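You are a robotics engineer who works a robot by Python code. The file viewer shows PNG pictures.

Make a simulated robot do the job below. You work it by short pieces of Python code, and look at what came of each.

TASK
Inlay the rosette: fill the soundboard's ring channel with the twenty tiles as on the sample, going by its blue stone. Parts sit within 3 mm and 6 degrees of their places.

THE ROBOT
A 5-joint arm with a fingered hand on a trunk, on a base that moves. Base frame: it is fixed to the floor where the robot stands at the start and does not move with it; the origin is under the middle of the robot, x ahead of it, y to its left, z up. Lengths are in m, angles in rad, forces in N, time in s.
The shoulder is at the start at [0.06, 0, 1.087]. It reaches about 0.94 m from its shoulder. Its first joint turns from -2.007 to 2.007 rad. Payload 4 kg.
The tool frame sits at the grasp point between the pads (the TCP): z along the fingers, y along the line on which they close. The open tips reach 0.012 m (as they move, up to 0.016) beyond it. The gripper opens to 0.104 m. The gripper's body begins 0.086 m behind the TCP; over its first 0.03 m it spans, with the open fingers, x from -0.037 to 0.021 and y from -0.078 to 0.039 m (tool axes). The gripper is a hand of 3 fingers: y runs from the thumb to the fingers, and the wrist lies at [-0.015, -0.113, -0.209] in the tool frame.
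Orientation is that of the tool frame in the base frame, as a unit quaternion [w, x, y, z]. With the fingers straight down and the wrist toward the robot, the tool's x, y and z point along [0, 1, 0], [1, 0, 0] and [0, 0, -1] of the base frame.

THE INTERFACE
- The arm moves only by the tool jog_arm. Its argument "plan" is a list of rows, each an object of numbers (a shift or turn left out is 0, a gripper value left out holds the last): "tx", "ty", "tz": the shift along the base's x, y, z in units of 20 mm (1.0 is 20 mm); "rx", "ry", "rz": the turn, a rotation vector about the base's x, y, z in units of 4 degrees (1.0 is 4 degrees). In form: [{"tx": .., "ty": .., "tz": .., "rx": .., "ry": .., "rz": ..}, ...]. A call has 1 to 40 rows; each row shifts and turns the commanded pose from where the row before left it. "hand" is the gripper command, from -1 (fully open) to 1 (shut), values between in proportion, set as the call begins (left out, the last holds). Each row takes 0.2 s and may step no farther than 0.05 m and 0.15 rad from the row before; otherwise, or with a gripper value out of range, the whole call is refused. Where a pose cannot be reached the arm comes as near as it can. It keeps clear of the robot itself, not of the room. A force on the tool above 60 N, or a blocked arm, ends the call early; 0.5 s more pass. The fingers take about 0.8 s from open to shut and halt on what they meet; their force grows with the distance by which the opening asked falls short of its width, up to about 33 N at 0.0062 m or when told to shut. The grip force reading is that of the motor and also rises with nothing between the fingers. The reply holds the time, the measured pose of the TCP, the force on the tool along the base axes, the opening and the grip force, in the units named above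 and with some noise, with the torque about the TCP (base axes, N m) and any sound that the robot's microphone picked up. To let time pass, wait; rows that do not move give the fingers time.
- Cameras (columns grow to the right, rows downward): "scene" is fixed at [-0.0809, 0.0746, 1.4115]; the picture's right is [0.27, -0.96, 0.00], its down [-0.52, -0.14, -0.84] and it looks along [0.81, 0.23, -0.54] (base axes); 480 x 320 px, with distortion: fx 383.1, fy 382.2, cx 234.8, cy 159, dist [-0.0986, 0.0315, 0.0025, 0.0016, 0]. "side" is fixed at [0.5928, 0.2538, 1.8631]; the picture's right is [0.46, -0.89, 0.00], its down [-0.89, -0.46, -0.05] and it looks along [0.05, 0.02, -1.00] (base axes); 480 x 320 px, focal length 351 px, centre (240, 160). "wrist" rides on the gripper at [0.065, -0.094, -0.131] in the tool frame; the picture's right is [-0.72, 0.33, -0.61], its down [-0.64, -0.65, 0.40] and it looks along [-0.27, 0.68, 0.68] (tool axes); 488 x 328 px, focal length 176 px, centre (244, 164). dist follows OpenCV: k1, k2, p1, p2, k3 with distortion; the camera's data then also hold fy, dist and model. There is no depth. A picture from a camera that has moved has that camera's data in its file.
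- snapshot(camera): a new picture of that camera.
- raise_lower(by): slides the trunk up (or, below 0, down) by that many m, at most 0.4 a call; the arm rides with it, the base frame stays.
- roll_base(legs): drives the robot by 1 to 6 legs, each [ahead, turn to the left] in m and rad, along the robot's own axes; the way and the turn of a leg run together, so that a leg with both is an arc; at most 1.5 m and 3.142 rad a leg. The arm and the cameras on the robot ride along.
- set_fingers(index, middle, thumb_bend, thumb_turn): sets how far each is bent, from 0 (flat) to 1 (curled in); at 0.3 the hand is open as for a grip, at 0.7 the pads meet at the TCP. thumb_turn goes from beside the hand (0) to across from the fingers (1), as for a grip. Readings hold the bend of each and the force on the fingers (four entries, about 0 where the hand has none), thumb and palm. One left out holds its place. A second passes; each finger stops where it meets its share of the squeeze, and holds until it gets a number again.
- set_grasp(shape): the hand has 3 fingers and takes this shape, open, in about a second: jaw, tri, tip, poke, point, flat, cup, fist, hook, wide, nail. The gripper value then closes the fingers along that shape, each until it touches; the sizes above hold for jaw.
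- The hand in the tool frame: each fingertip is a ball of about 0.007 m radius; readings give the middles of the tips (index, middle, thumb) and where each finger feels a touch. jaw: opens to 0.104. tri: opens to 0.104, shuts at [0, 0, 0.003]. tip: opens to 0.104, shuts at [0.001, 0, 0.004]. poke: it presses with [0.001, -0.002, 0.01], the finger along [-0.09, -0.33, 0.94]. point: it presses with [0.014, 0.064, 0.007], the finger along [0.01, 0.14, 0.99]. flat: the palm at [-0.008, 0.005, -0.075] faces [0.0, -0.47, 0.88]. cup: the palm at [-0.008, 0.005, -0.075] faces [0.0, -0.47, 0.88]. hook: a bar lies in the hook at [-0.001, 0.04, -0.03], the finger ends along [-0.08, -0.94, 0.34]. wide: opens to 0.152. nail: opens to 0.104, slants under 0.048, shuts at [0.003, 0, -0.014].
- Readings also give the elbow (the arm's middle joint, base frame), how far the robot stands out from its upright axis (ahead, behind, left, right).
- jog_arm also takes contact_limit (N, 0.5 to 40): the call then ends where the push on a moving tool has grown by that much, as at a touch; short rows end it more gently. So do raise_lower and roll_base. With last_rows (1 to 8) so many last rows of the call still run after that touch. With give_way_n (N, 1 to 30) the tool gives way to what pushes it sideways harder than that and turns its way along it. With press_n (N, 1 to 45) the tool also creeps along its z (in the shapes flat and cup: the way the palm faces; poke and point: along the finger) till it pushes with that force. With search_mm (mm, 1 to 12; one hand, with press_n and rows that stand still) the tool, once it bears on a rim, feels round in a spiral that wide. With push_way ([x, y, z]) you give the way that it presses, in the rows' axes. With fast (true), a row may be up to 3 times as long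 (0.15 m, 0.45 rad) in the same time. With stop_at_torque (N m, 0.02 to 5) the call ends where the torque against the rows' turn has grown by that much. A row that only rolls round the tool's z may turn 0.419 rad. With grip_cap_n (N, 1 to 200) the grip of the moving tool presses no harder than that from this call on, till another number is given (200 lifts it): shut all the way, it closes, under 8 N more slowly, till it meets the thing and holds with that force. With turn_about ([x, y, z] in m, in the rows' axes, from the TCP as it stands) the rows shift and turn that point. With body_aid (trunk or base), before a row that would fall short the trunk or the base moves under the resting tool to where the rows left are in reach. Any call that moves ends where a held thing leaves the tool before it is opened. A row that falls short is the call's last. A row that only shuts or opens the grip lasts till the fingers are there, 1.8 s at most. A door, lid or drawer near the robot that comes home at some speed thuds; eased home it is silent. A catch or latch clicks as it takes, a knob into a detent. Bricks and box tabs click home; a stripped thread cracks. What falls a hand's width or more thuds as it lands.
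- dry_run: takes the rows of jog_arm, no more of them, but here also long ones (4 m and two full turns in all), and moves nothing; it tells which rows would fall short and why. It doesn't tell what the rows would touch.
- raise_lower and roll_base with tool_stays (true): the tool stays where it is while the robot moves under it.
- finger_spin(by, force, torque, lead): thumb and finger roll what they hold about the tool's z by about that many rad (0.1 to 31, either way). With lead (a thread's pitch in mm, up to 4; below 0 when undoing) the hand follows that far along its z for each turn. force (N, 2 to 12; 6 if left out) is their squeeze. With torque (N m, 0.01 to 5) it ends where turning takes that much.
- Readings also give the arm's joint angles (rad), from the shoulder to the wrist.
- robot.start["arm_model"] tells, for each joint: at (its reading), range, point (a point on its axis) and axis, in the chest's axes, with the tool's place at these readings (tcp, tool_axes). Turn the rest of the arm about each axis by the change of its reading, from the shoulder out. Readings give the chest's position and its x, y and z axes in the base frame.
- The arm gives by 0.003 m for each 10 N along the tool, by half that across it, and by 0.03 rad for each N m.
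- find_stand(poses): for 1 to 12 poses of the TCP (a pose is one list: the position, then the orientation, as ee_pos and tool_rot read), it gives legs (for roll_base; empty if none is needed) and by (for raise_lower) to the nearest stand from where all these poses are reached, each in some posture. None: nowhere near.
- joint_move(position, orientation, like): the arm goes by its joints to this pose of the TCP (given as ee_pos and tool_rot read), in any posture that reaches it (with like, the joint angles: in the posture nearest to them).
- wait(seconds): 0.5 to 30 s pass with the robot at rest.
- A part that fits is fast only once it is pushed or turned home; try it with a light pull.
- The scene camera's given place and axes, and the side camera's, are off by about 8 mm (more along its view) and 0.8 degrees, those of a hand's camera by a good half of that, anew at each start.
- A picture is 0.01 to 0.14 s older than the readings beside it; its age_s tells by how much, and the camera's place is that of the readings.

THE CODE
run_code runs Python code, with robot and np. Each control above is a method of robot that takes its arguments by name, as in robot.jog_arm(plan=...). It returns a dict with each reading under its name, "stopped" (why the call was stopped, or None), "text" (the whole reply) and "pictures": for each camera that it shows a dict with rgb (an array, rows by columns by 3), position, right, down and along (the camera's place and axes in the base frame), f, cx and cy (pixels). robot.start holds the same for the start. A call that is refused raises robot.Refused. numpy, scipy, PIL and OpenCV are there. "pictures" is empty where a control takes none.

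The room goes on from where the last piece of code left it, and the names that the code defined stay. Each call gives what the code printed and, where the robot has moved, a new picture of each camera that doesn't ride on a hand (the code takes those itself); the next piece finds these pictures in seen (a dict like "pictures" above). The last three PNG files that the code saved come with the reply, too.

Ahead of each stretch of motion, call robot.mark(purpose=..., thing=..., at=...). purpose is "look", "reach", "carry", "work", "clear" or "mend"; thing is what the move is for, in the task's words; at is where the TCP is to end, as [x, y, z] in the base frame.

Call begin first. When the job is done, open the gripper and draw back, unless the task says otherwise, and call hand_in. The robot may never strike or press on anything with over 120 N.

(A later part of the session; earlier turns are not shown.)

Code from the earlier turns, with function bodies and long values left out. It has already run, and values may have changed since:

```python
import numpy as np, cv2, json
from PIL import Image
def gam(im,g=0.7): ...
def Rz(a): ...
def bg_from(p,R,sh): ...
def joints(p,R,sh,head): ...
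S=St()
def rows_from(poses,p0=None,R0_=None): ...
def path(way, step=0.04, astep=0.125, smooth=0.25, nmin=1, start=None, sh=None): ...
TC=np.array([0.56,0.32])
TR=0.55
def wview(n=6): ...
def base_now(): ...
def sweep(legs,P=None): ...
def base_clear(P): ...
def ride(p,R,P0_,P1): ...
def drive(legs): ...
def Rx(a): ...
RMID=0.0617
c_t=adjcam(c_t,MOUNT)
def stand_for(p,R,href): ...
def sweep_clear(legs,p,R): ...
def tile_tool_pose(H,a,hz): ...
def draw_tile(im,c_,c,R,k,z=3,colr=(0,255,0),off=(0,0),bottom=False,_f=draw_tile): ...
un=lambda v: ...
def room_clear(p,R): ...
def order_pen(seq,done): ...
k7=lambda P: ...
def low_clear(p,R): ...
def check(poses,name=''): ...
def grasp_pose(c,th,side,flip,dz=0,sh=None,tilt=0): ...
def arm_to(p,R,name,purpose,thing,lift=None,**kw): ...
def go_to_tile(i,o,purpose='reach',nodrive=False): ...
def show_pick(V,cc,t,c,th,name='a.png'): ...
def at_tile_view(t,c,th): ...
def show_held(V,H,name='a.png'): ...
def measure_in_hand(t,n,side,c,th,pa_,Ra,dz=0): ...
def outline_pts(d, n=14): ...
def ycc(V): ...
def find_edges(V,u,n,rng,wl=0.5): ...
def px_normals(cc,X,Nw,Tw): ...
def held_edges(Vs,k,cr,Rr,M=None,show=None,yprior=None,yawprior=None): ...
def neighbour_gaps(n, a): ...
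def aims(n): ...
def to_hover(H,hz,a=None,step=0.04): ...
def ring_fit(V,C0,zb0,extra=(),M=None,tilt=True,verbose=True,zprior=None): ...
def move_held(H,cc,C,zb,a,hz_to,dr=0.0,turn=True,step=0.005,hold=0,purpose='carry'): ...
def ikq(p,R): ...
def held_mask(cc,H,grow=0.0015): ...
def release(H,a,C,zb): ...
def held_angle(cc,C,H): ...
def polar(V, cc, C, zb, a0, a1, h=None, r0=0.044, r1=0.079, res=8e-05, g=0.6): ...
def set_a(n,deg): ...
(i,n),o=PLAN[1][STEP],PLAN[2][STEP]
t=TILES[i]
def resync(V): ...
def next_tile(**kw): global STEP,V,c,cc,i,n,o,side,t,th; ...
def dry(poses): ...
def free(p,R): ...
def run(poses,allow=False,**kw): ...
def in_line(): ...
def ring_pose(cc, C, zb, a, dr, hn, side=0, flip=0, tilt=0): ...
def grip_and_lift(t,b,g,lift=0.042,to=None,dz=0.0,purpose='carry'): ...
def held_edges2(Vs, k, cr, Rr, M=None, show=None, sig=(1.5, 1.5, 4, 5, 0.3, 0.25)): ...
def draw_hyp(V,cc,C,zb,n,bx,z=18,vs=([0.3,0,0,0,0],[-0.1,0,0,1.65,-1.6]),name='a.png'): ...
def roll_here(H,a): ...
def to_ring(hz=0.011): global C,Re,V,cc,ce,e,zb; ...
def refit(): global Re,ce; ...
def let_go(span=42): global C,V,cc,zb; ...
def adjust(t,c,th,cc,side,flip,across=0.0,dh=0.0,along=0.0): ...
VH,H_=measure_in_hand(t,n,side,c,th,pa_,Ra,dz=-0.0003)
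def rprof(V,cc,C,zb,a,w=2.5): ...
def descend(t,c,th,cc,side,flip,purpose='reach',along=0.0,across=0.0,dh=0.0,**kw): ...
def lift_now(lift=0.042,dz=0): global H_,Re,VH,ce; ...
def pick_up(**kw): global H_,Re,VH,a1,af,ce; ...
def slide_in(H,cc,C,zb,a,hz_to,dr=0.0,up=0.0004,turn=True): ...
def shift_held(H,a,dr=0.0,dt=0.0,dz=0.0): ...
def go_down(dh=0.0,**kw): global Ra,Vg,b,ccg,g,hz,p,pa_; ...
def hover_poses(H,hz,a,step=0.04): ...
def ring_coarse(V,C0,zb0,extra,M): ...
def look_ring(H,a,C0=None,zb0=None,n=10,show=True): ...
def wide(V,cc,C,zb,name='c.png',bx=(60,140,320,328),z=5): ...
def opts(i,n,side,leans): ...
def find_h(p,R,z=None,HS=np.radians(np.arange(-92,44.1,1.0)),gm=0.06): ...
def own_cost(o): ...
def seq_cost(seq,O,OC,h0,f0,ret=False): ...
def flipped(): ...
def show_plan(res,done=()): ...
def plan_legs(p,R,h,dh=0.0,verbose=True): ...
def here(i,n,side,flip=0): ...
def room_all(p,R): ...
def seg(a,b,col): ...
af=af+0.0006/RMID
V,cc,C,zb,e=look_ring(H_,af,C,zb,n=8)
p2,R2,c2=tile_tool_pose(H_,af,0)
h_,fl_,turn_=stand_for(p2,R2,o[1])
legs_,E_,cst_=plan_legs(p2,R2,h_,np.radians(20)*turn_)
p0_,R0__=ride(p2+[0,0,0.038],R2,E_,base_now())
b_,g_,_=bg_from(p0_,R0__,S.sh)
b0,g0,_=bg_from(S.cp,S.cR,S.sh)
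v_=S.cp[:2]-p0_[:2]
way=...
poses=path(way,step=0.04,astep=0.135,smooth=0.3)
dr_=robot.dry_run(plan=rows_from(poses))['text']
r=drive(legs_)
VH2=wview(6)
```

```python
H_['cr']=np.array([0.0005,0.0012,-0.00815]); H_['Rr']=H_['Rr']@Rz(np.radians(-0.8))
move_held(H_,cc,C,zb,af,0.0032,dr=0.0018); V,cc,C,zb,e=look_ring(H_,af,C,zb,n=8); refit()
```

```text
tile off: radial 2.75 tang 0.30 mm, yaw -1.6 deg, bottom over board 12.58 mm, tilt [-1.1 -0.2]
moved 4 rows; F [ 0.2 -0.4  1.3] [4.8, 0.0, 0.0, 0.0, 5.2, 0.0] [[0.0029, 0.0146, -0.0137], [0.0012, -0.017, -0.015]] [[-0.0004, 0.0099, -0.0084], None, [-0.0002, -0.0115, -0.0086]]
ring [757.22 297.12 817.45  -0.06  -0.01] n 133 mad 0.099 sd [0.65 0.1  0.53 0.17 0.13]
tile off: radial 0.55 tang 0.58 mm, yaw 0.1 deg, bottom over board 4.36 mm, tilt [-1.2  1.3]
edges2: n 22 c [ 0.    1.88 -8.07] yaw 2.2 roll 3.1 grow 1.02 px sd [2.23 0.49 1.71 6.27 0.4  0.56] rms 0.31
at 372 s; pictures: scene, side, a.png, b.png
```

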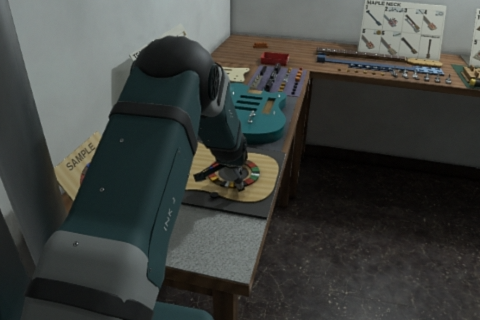

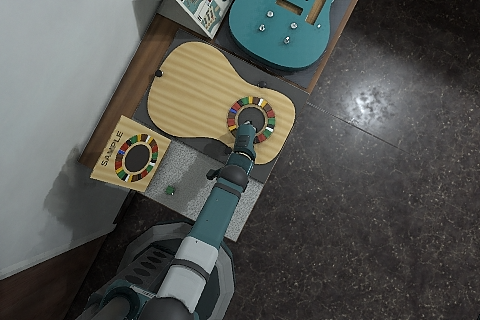

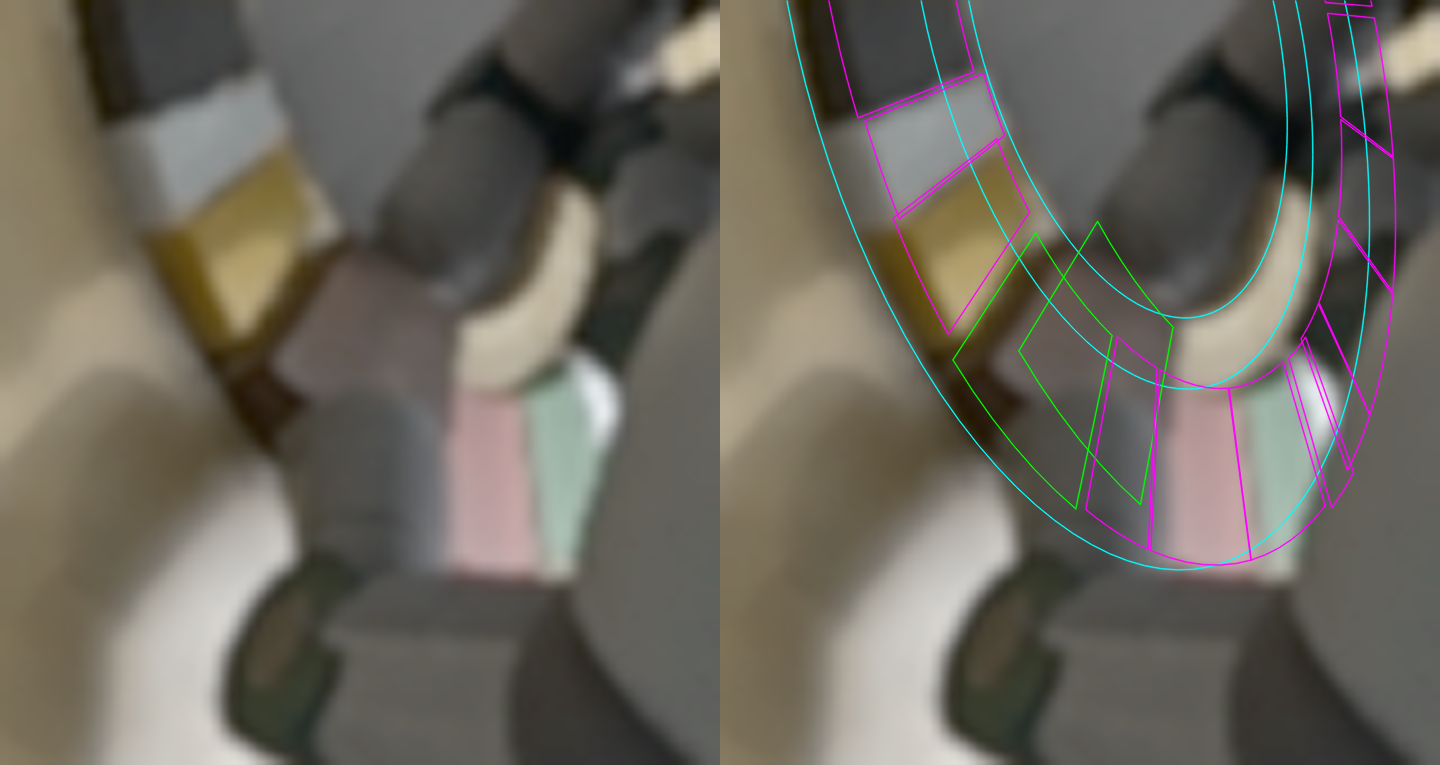

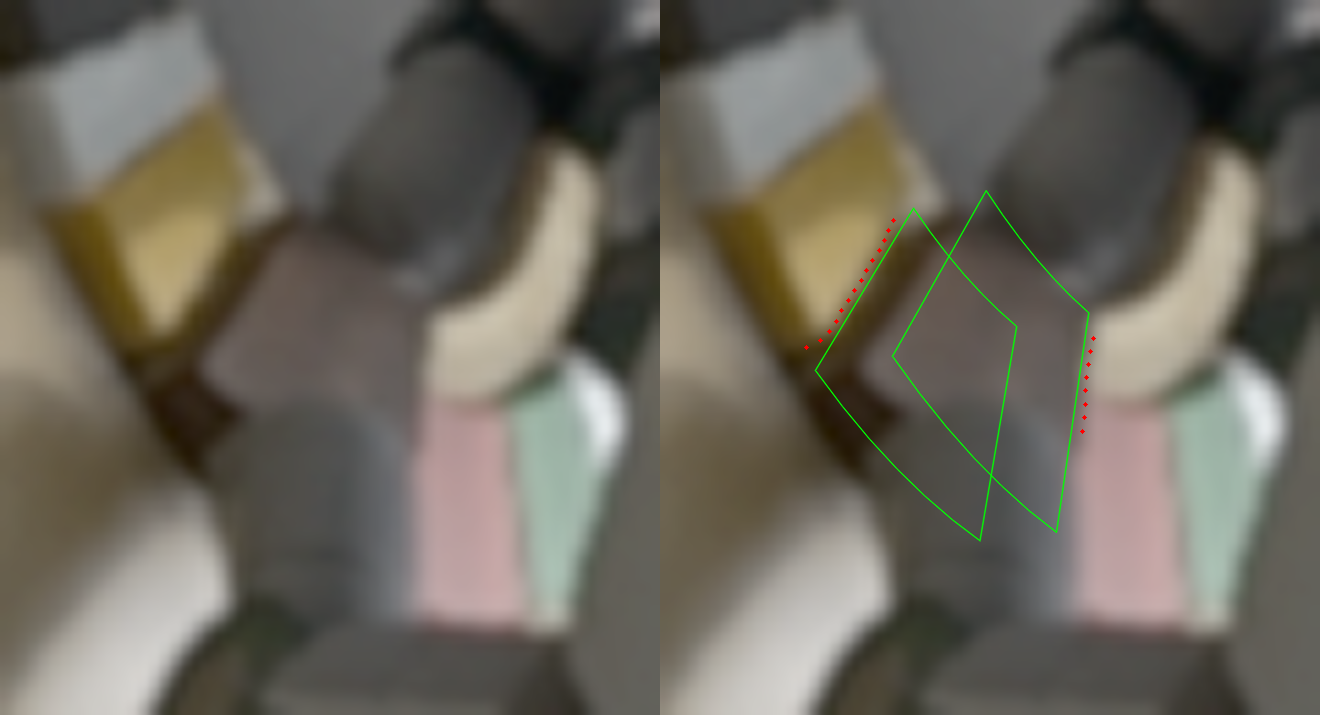

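```python
bx=(228,172,268,212); raw=V['f32'][bx[1]:bx[3],bx[0]:bx[2]]; im=cv2.resize(raw,None,fx=20,fy=20,interpolation=cv2.INTER_CUBIC); im=np.clip((np.clip(im,1,None)/150)**0.7*255,0,255).astype(np.uint8)
outs=[]
for ro,cr_ in ((10,[0.0005,0.0012,-0.00815]),(17,[0.0,0.0008,-0.0078])):
    im2=im.copy(); draw_tile(im2,c_t,np.array(cr_),H_['Rr']@Rx(np.radians(ro)),'W',20,off=bx[:2],bottom=True); outs.append(im2)
Image.fromarray(np.hstack([im]+outs[1:])).save('a.png'); Image.fromarray(np.hstack(outs)).save('b.png')
```

```text
at 372 s; pictures: a.png, b.png
```

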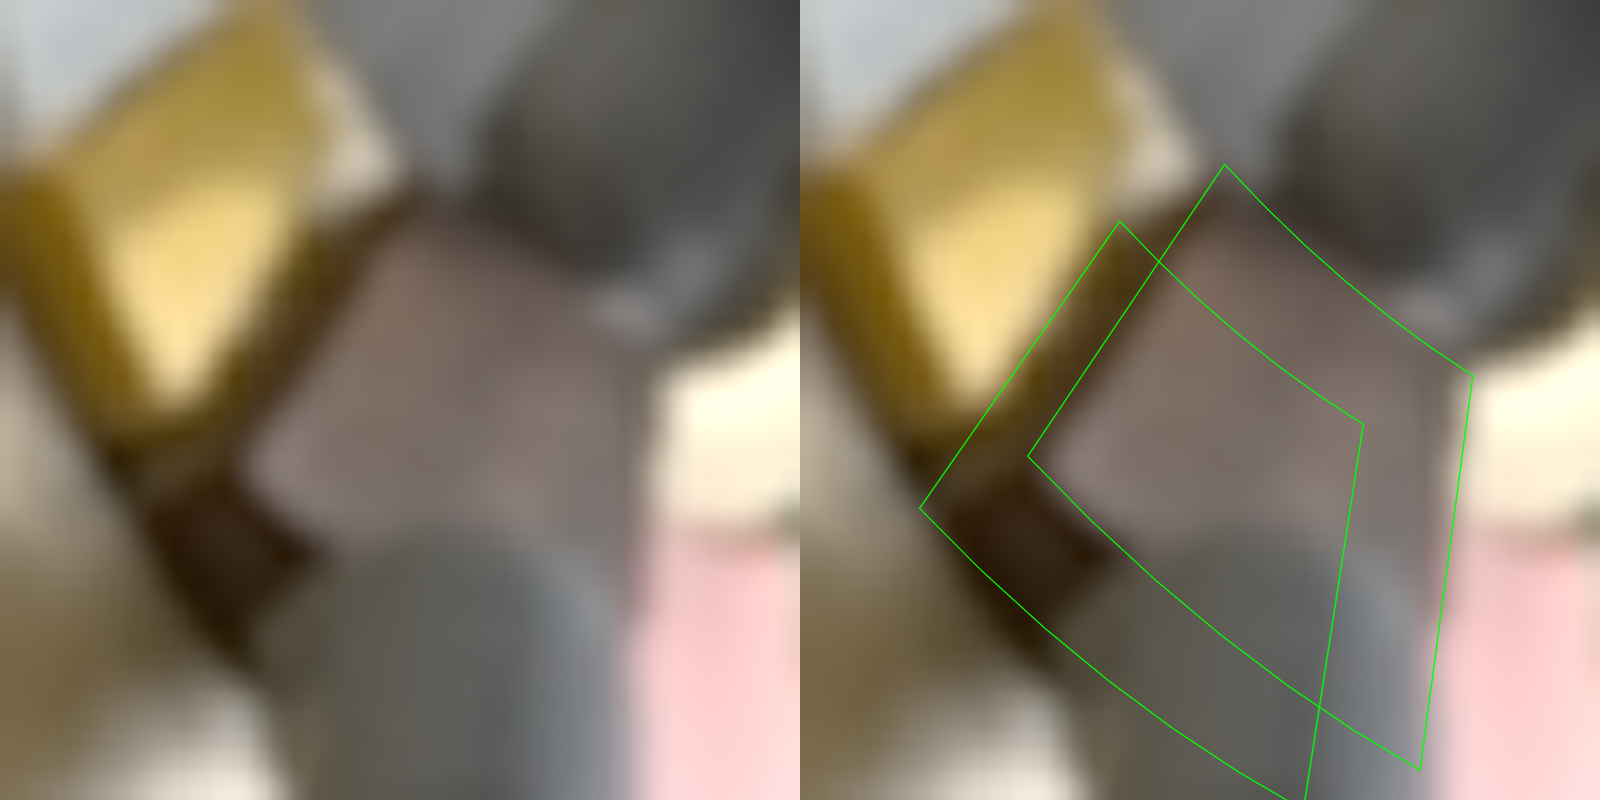

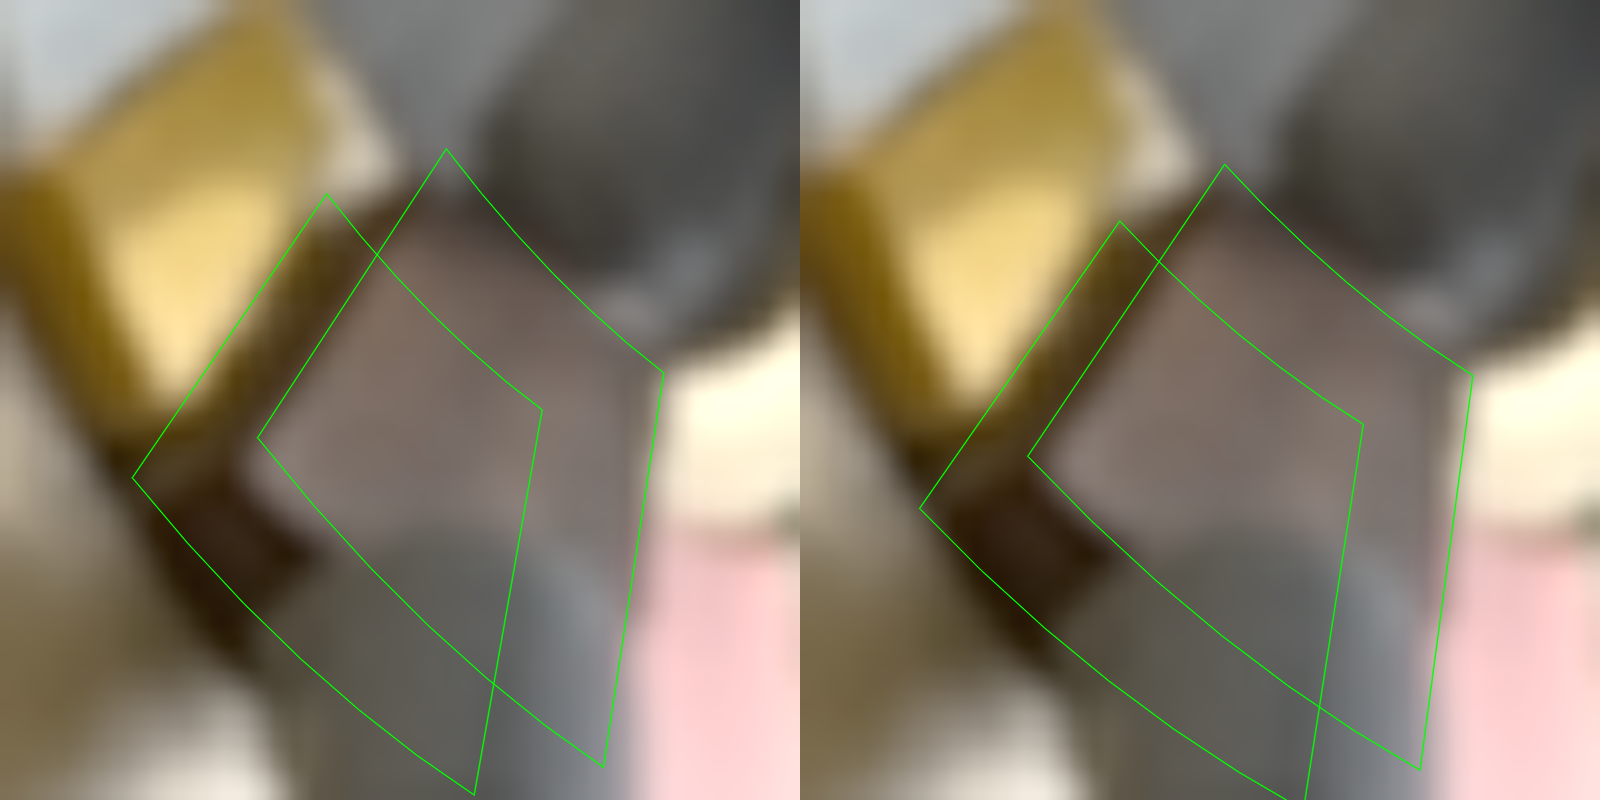

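```python
H_['cr']=np.array([-0.0003,0.0012,-0.00725])
slide_in(H_,cc,C,zb,af-0.0003/RMID,-0.0006,dr=0.0,up=0.0,turn=False); V,cc,C,zb,e=look_ring(H_,af,C,zb,n=8)
def big(V,name='b.png',bx=(222,168,274,216)):
    raw=V['f32'][bx[1]:bx[3],bx[0]:bx[2]]; im=cv2.resize(raw,None,fx=16,fy=16,interpolation=cv2.INTER_CUBIC); im=np.clip((np.clip(im,1,None)/170)**0.7*255,0,255).astype(np.uint8); Image.fromarray(im).save(name)
big(V)
```

```text
tile off: radial 0.54 tang 1.93 mm, yaw 0.4 deg, bottom over board 3.76 mm, tilt [-1.2  1.3]
F [-2.3 -2.7  1.8] [3.0, 0.0, 0.0, 0.0, 6.5, 0.0] [[0.0028, 0.014, -0.0133], [0.0018, -0.0182, -0.0139]] [[0.0, 0.0092, -0.0088], None, [0.0009, -0.0114, -0.0089]]
ring [756.76 297.57 818.33  -0.48  -0.29] n 132 mad 0.079 sd [0.42 0.07 0.48 0.31 0.12]
tile off: radial -1.03 tang -0.71 mm, yaw 0.3 deg, bottom over board 0.12 mm, tilt [-1.   1.5]
at 373 s; pictures: scene, side, a.png, b.png
```

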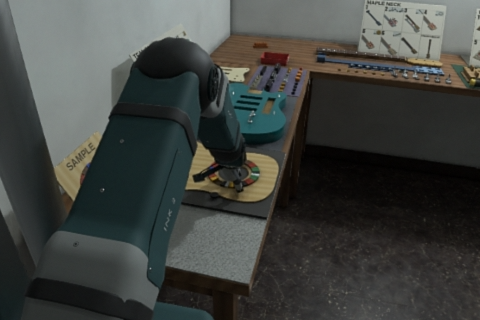

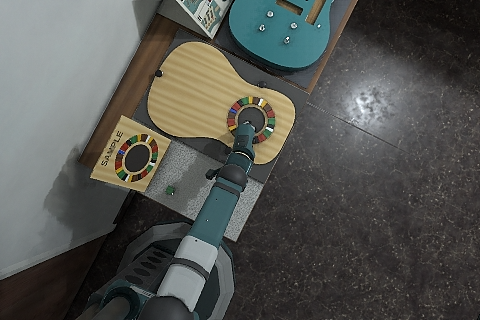

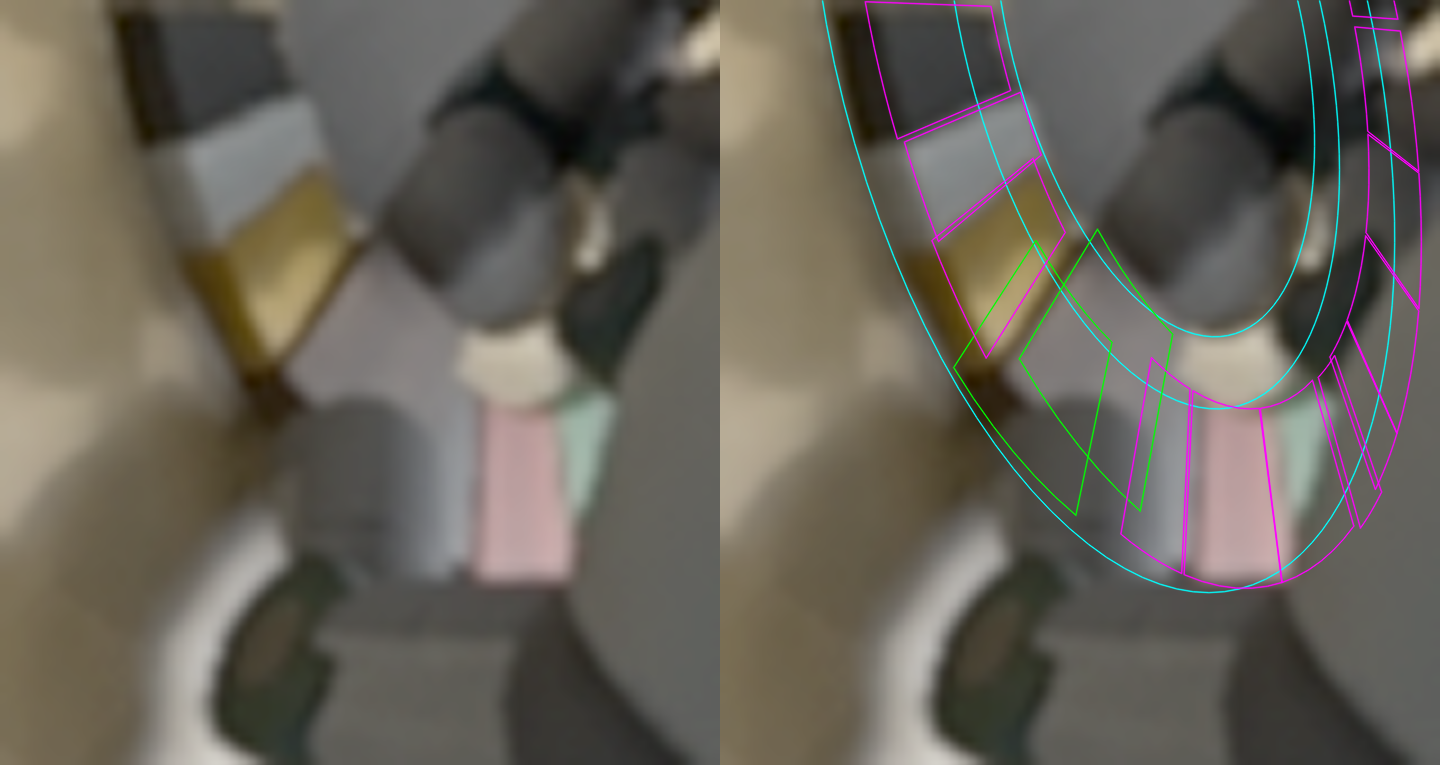

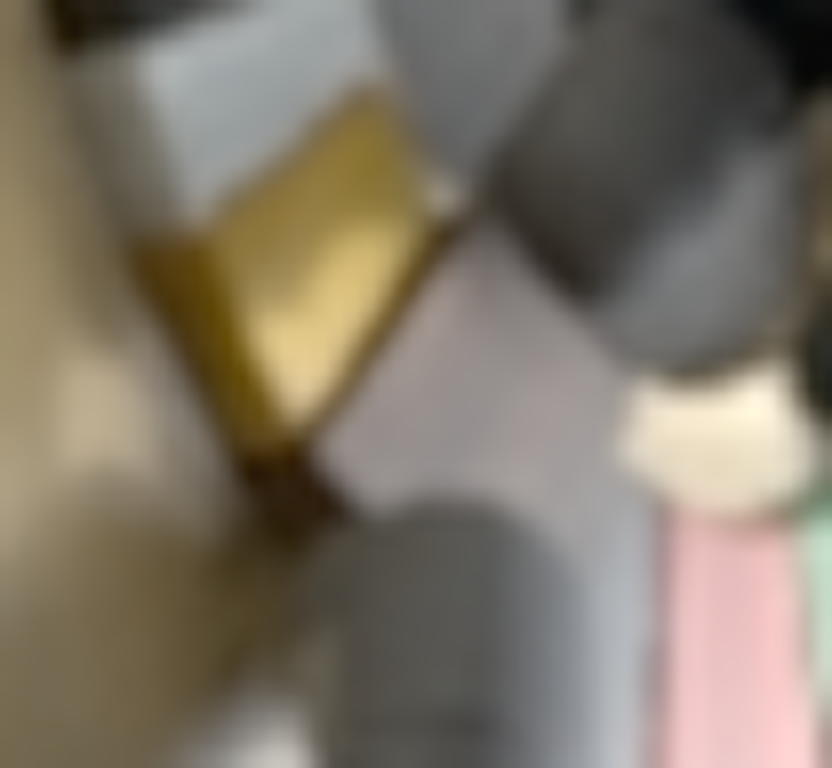

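```python
shift_held(H_,af,dr=0.0012,dt=0.0003,dz=-0.0012); V,cc,C,zb,e=look_ring(H_,af,C,zb,n=8); big(V)
```

```text
F [-2.7 -1.5  3.2] [4.6, 0.0, 0.0, 0.1, 7.9, 0.1] [[0.0033, 0.015, -0.0147], [0.0013, -0.0165, -0.016]] [[0.0001, 0.0088, -0.0087], None, [0.0004, -0.0126, -0.0093]]
ring [758.57 298.04 817.48  -0.71  -0.2 ] n 128 mad 0.071 sd [0.79 0.09 0.6  0.31 0.15]
tile off: radial -0.19 tang -0.81 mm, yaw 0.2 deg, bottom over board 0.17 mm, tilt [-0.9  1.7]
at 374 s; pictures: scene, side, a.png, b.png
```

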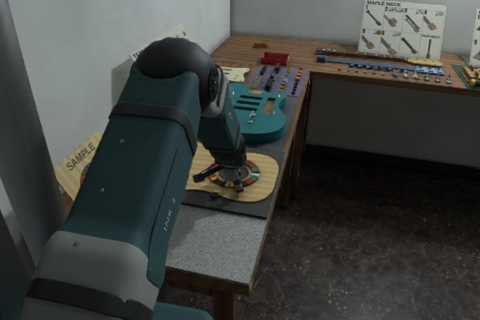

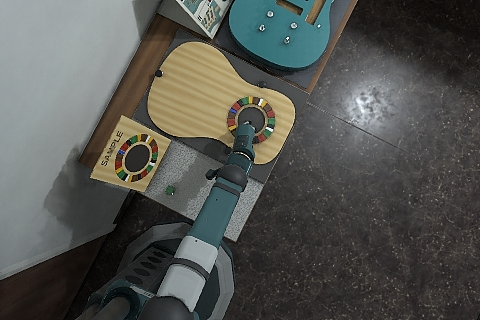

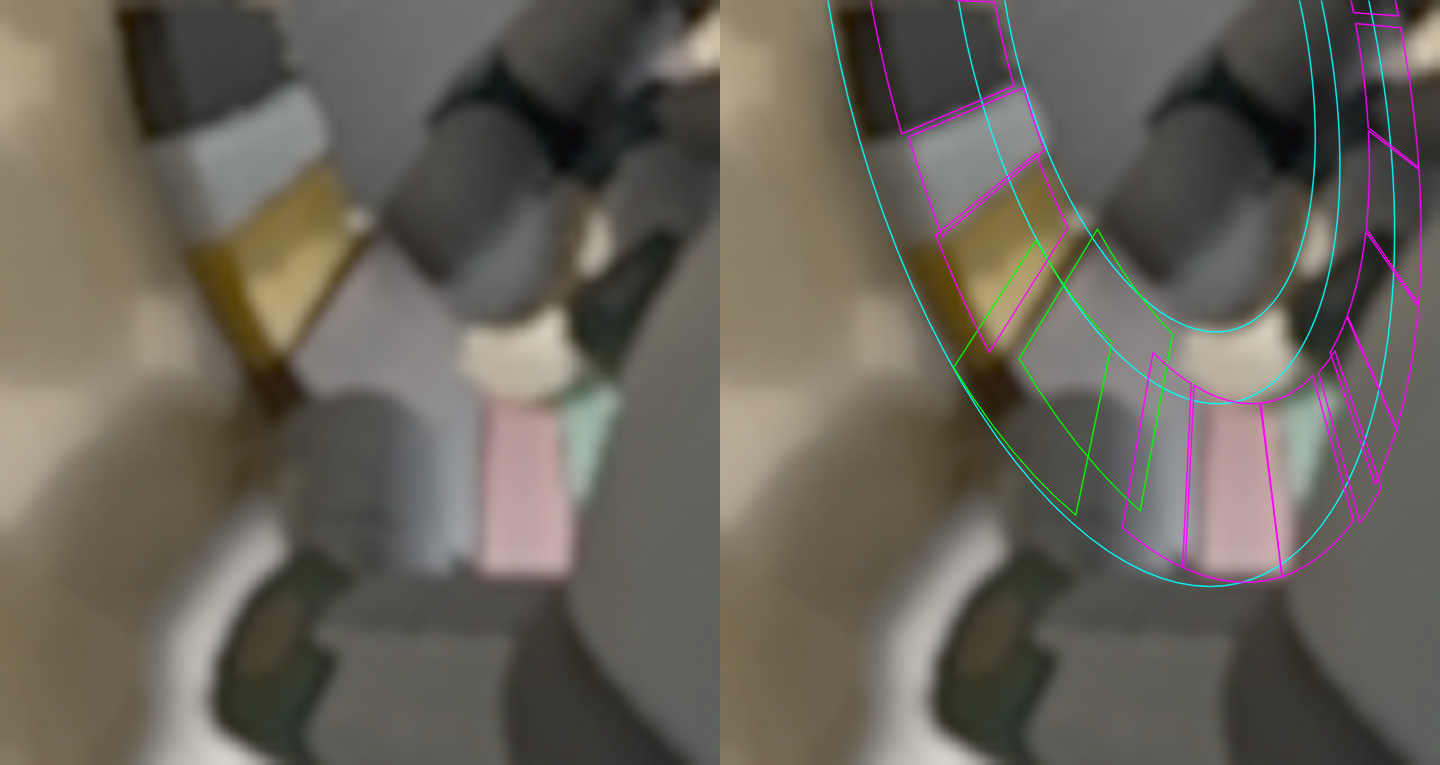

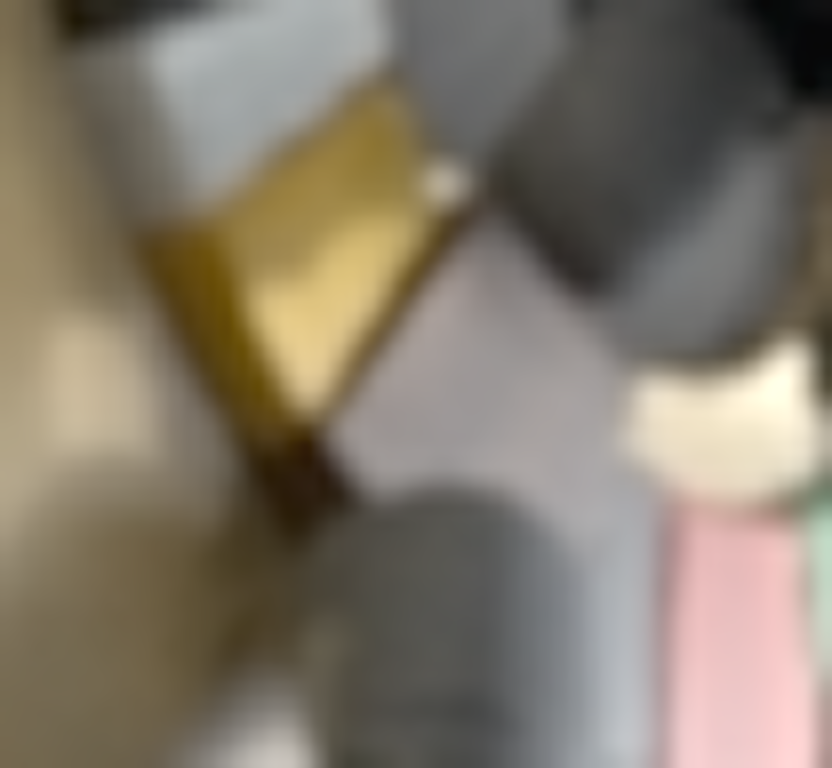

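```python
shift_held(H_,af,dr=0.0013); V,cc,C,zb,e=look_ring(H_,af,C,zb,n=8); big(V)
```

```text
F [ 0.2 -0.5  1.1] [5.1, 0.0, 0.0, 0.0, 5.8, 0.0] [[0.0033, 0.015, -0.0147], [0.0014, -0.0161, -0.0154]] [[0.0007, 0.0094, -0.0095], None, [-0.0003, -0.011, -0.009]]
ring [756.19 297.41 818.48  -0.6   -0.27] n 127 mad 0.075 sd [1.48 0.13 1.02 0.33 0.25]
tile off: radial 0.51 tang -0.53 mm, yaw 0.2 deg, bottom over board -1.33 mm, tilt [-0.9  1.7]
at 374 s; pictures: scene, side, a.png, b.png
```

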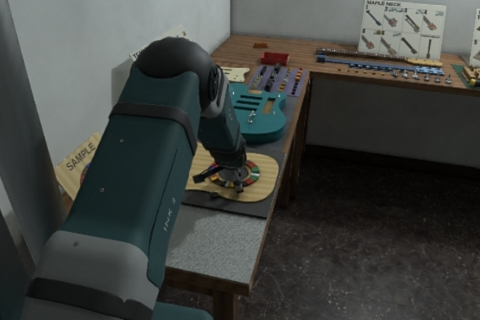

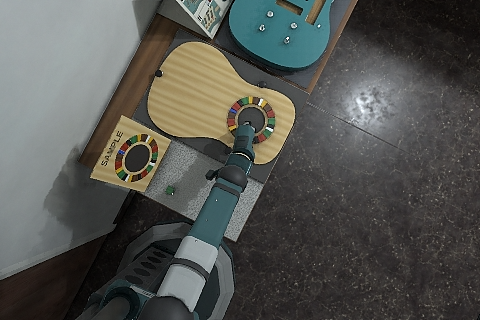

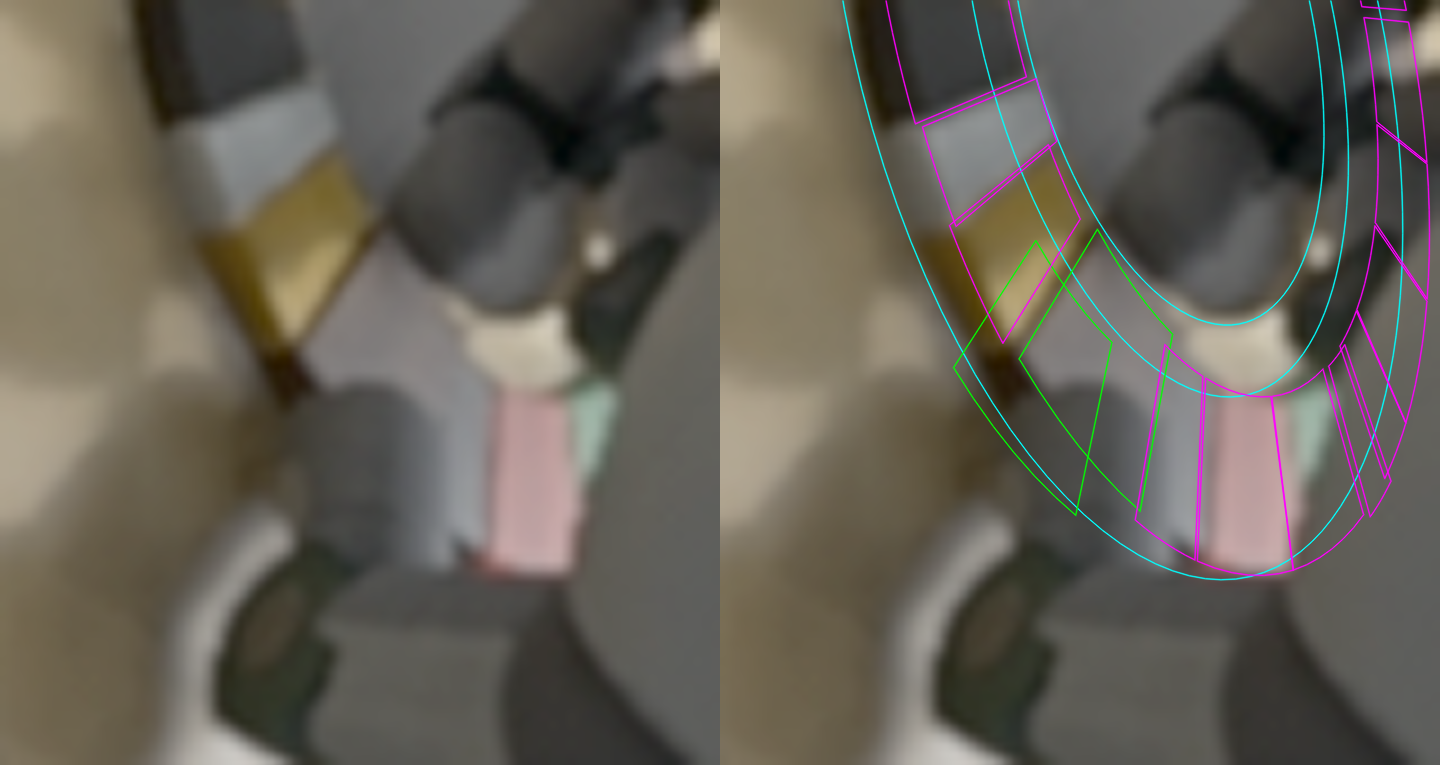

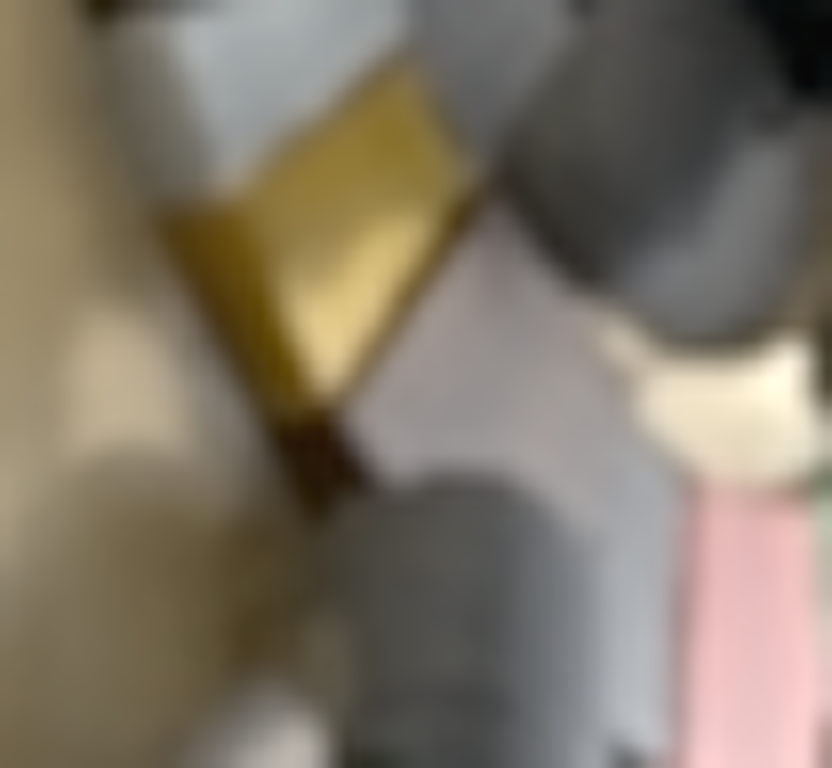

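```python
let_go(span=50); wide(V,cc,C,zb,name='c.png',bx=(170,60,330,260),z=6)
```

```text
opened [-0.1  0.2  0.1] [0.1, 0.0, 0.0, 0.0, 0.1, 0.0]
ring [755.83 298.22 819.15  -1.01  -0.36] n 126 mad 0.068 sd [1.55 0.14 1.05 0.32 0.25]
laid at -154.9 (nominal -154.7)
at 376 s; pictures: scene, side, a.png, b.png, c.png
```

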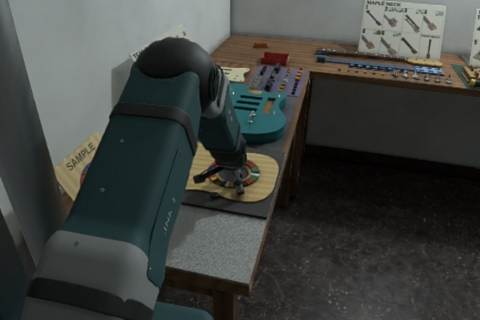

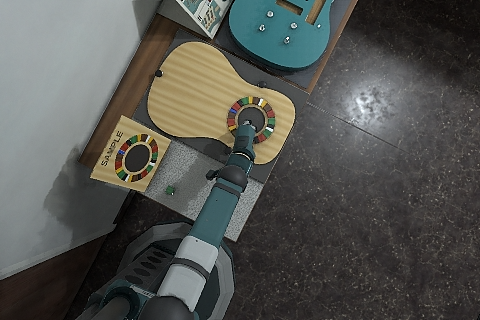

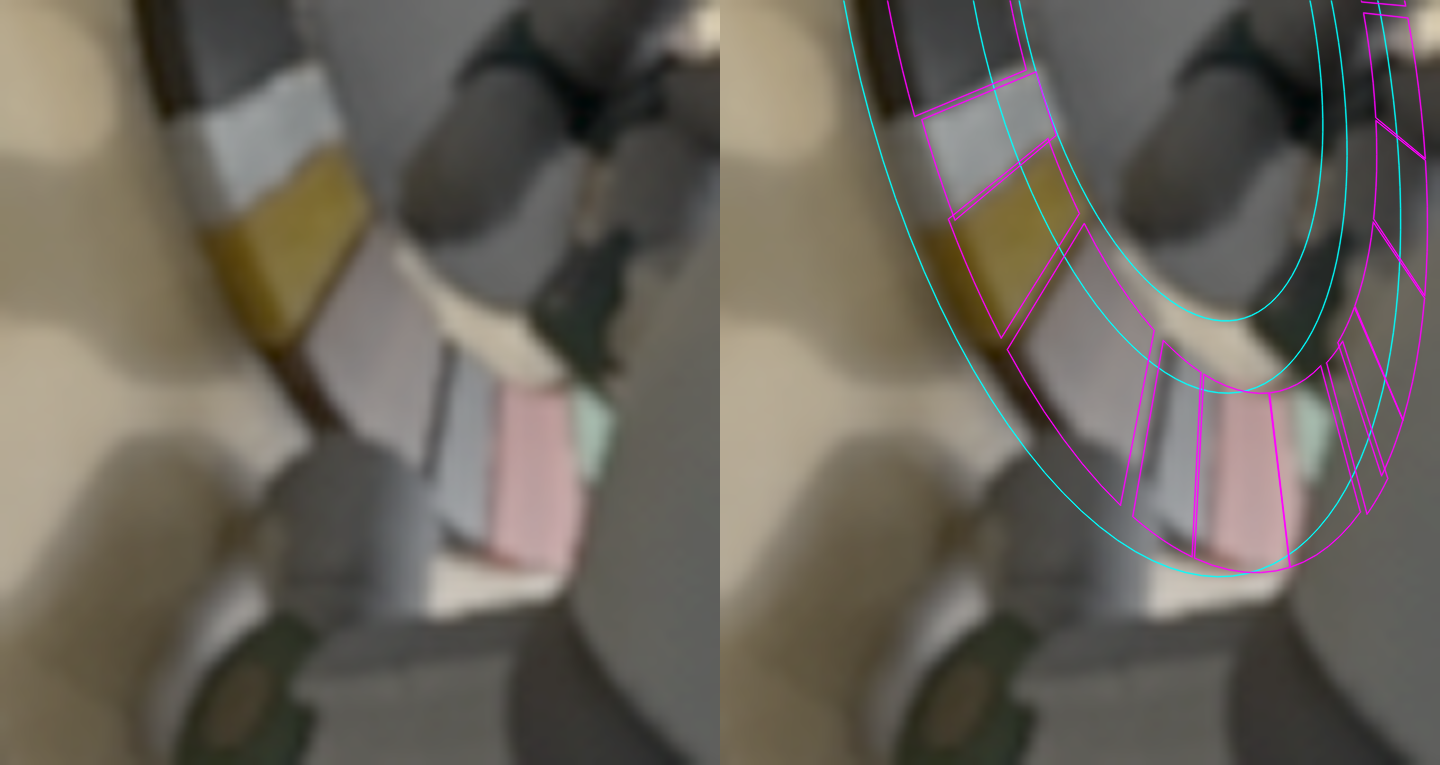

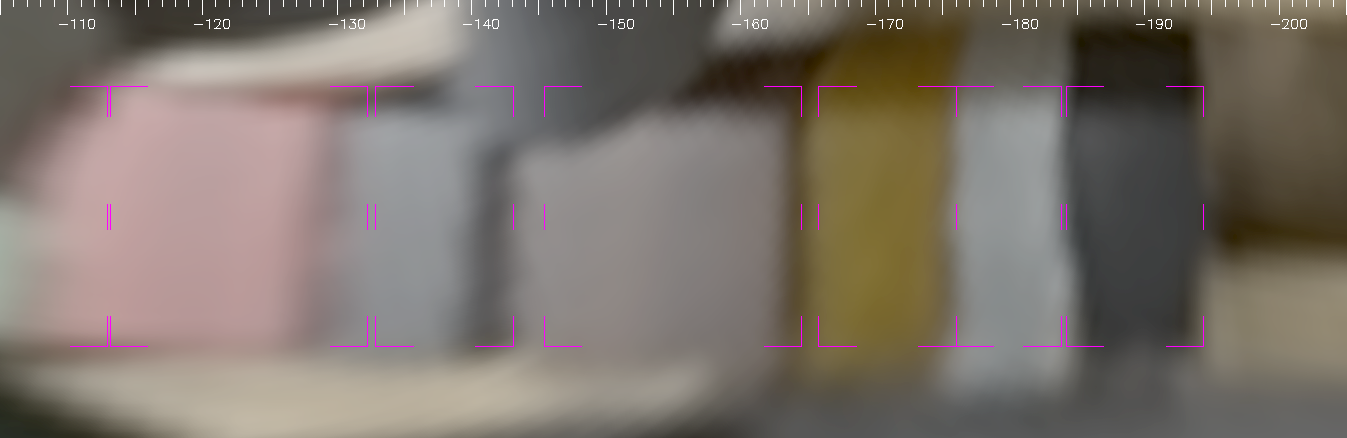

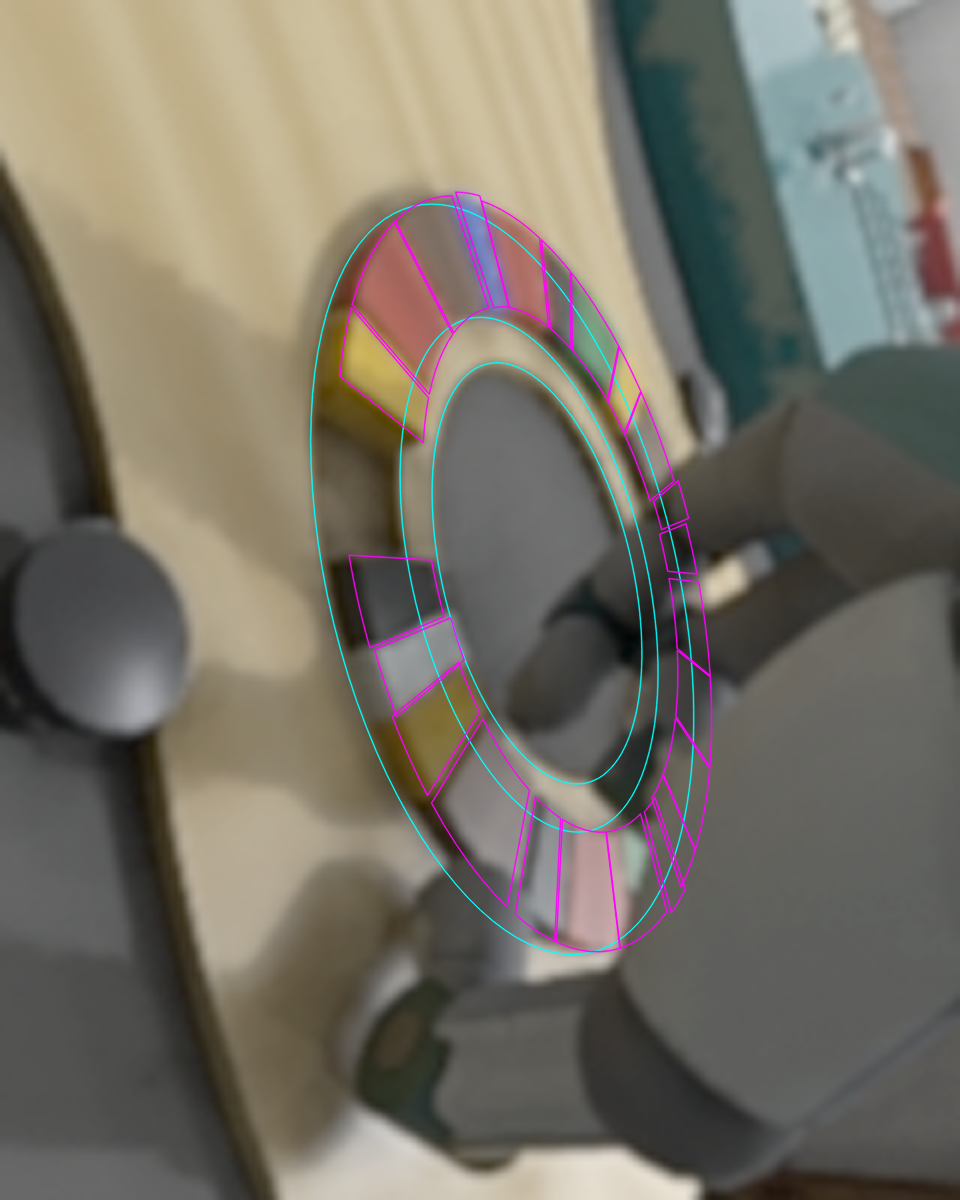

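```python
set_a(13,-154.5)
sc=robot.start['pictures']['scene']; rgb=sc['rgb']; im=cv2.resize(rgb,None,fx=3,fy=3,interpolation=cv2.INTER_CUBIC); im=gam(im,0.55).copy()
def pj(P):
    P=np.atleast_2d(np.array(P,float))-np.array(sc['position']); X=np.c_[P@np.array(sc['right']),P@np.array(sc['down']),P@np.array(sc['along'])]
    uv,_=cv2.projectPoints(X,np.zeros(3),np.zeros(3),np.array([[383.1,0,234.8],[0,382.2,159],[0,0,1]]),np.array([-0.0986,0.0315,0.0025,0.0016,0])); return uv[:,0]*3
for x_ in np.arange(0.8,2.41,0.2):
    for y_ in (0.23,0.0,-0.2,-0.4):
        u=pj([x_,y_,0])[0]; cv2.circle(im,(int(u[0]),int(u[1])),3,(255,0,255),-1)
        if y_ in(0.23,-0.4): cv2.putText(im,'%.1f'%x_,(int(u[0])+5,int(u[1])),0,.5,(255,255,0),1)
    u=pj([x_,0.171,0.80])[0]; cv2.circle(im,(int(u[0]),int(u[1])),3,(0,255,255),-1); cv2.putText(im,'%.1f'%x_,(int(u[0])+5,int(u[1])),0,.5,(0,255,255),1)
Image.fromarray(im).save('a.png')
opts(3,16,0,(-9,-12,-15,-18,-21,-24)); print(TC,TR, {k:robot.start[k] for k in robot.start if 'stand' in k or 'extent' in k or 'out' in k})
```

```text
-9 [(-21.7, 0, 1)] room 0.024 low 0.016 -> [] room 0.082 low 0.026
-12 [(-26.3, 0, 1)] room 0.024 low 0.016 -> [] room 0.081 low 0.026
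-15 [(-30.7, 0, 1)] room 0.024 low 0.015 -> [(50.3, 0, 0)] room 0.079 low 0.025
-18 [(-34.8, 0, 1)] room 0.024 low 0.014 -> [(47.3, 0, 0)] room 0.077 low 0.024
-21 [(-38.6, 0, 1)] room 0.024 low 0.013 -> [(44.5, 0, 0)] room 0.077 low 0.023
-24 [(-42.1, 0, 1)] room 0.024 low 0.012 -> [(41.8, 0, 0)] room 0.081 low 0.022
[0.56 0.32] 0.55 {'stands out': [0.64, 0.286, 0.326, 0.326]}
at 376 s; pictures: a.png
```

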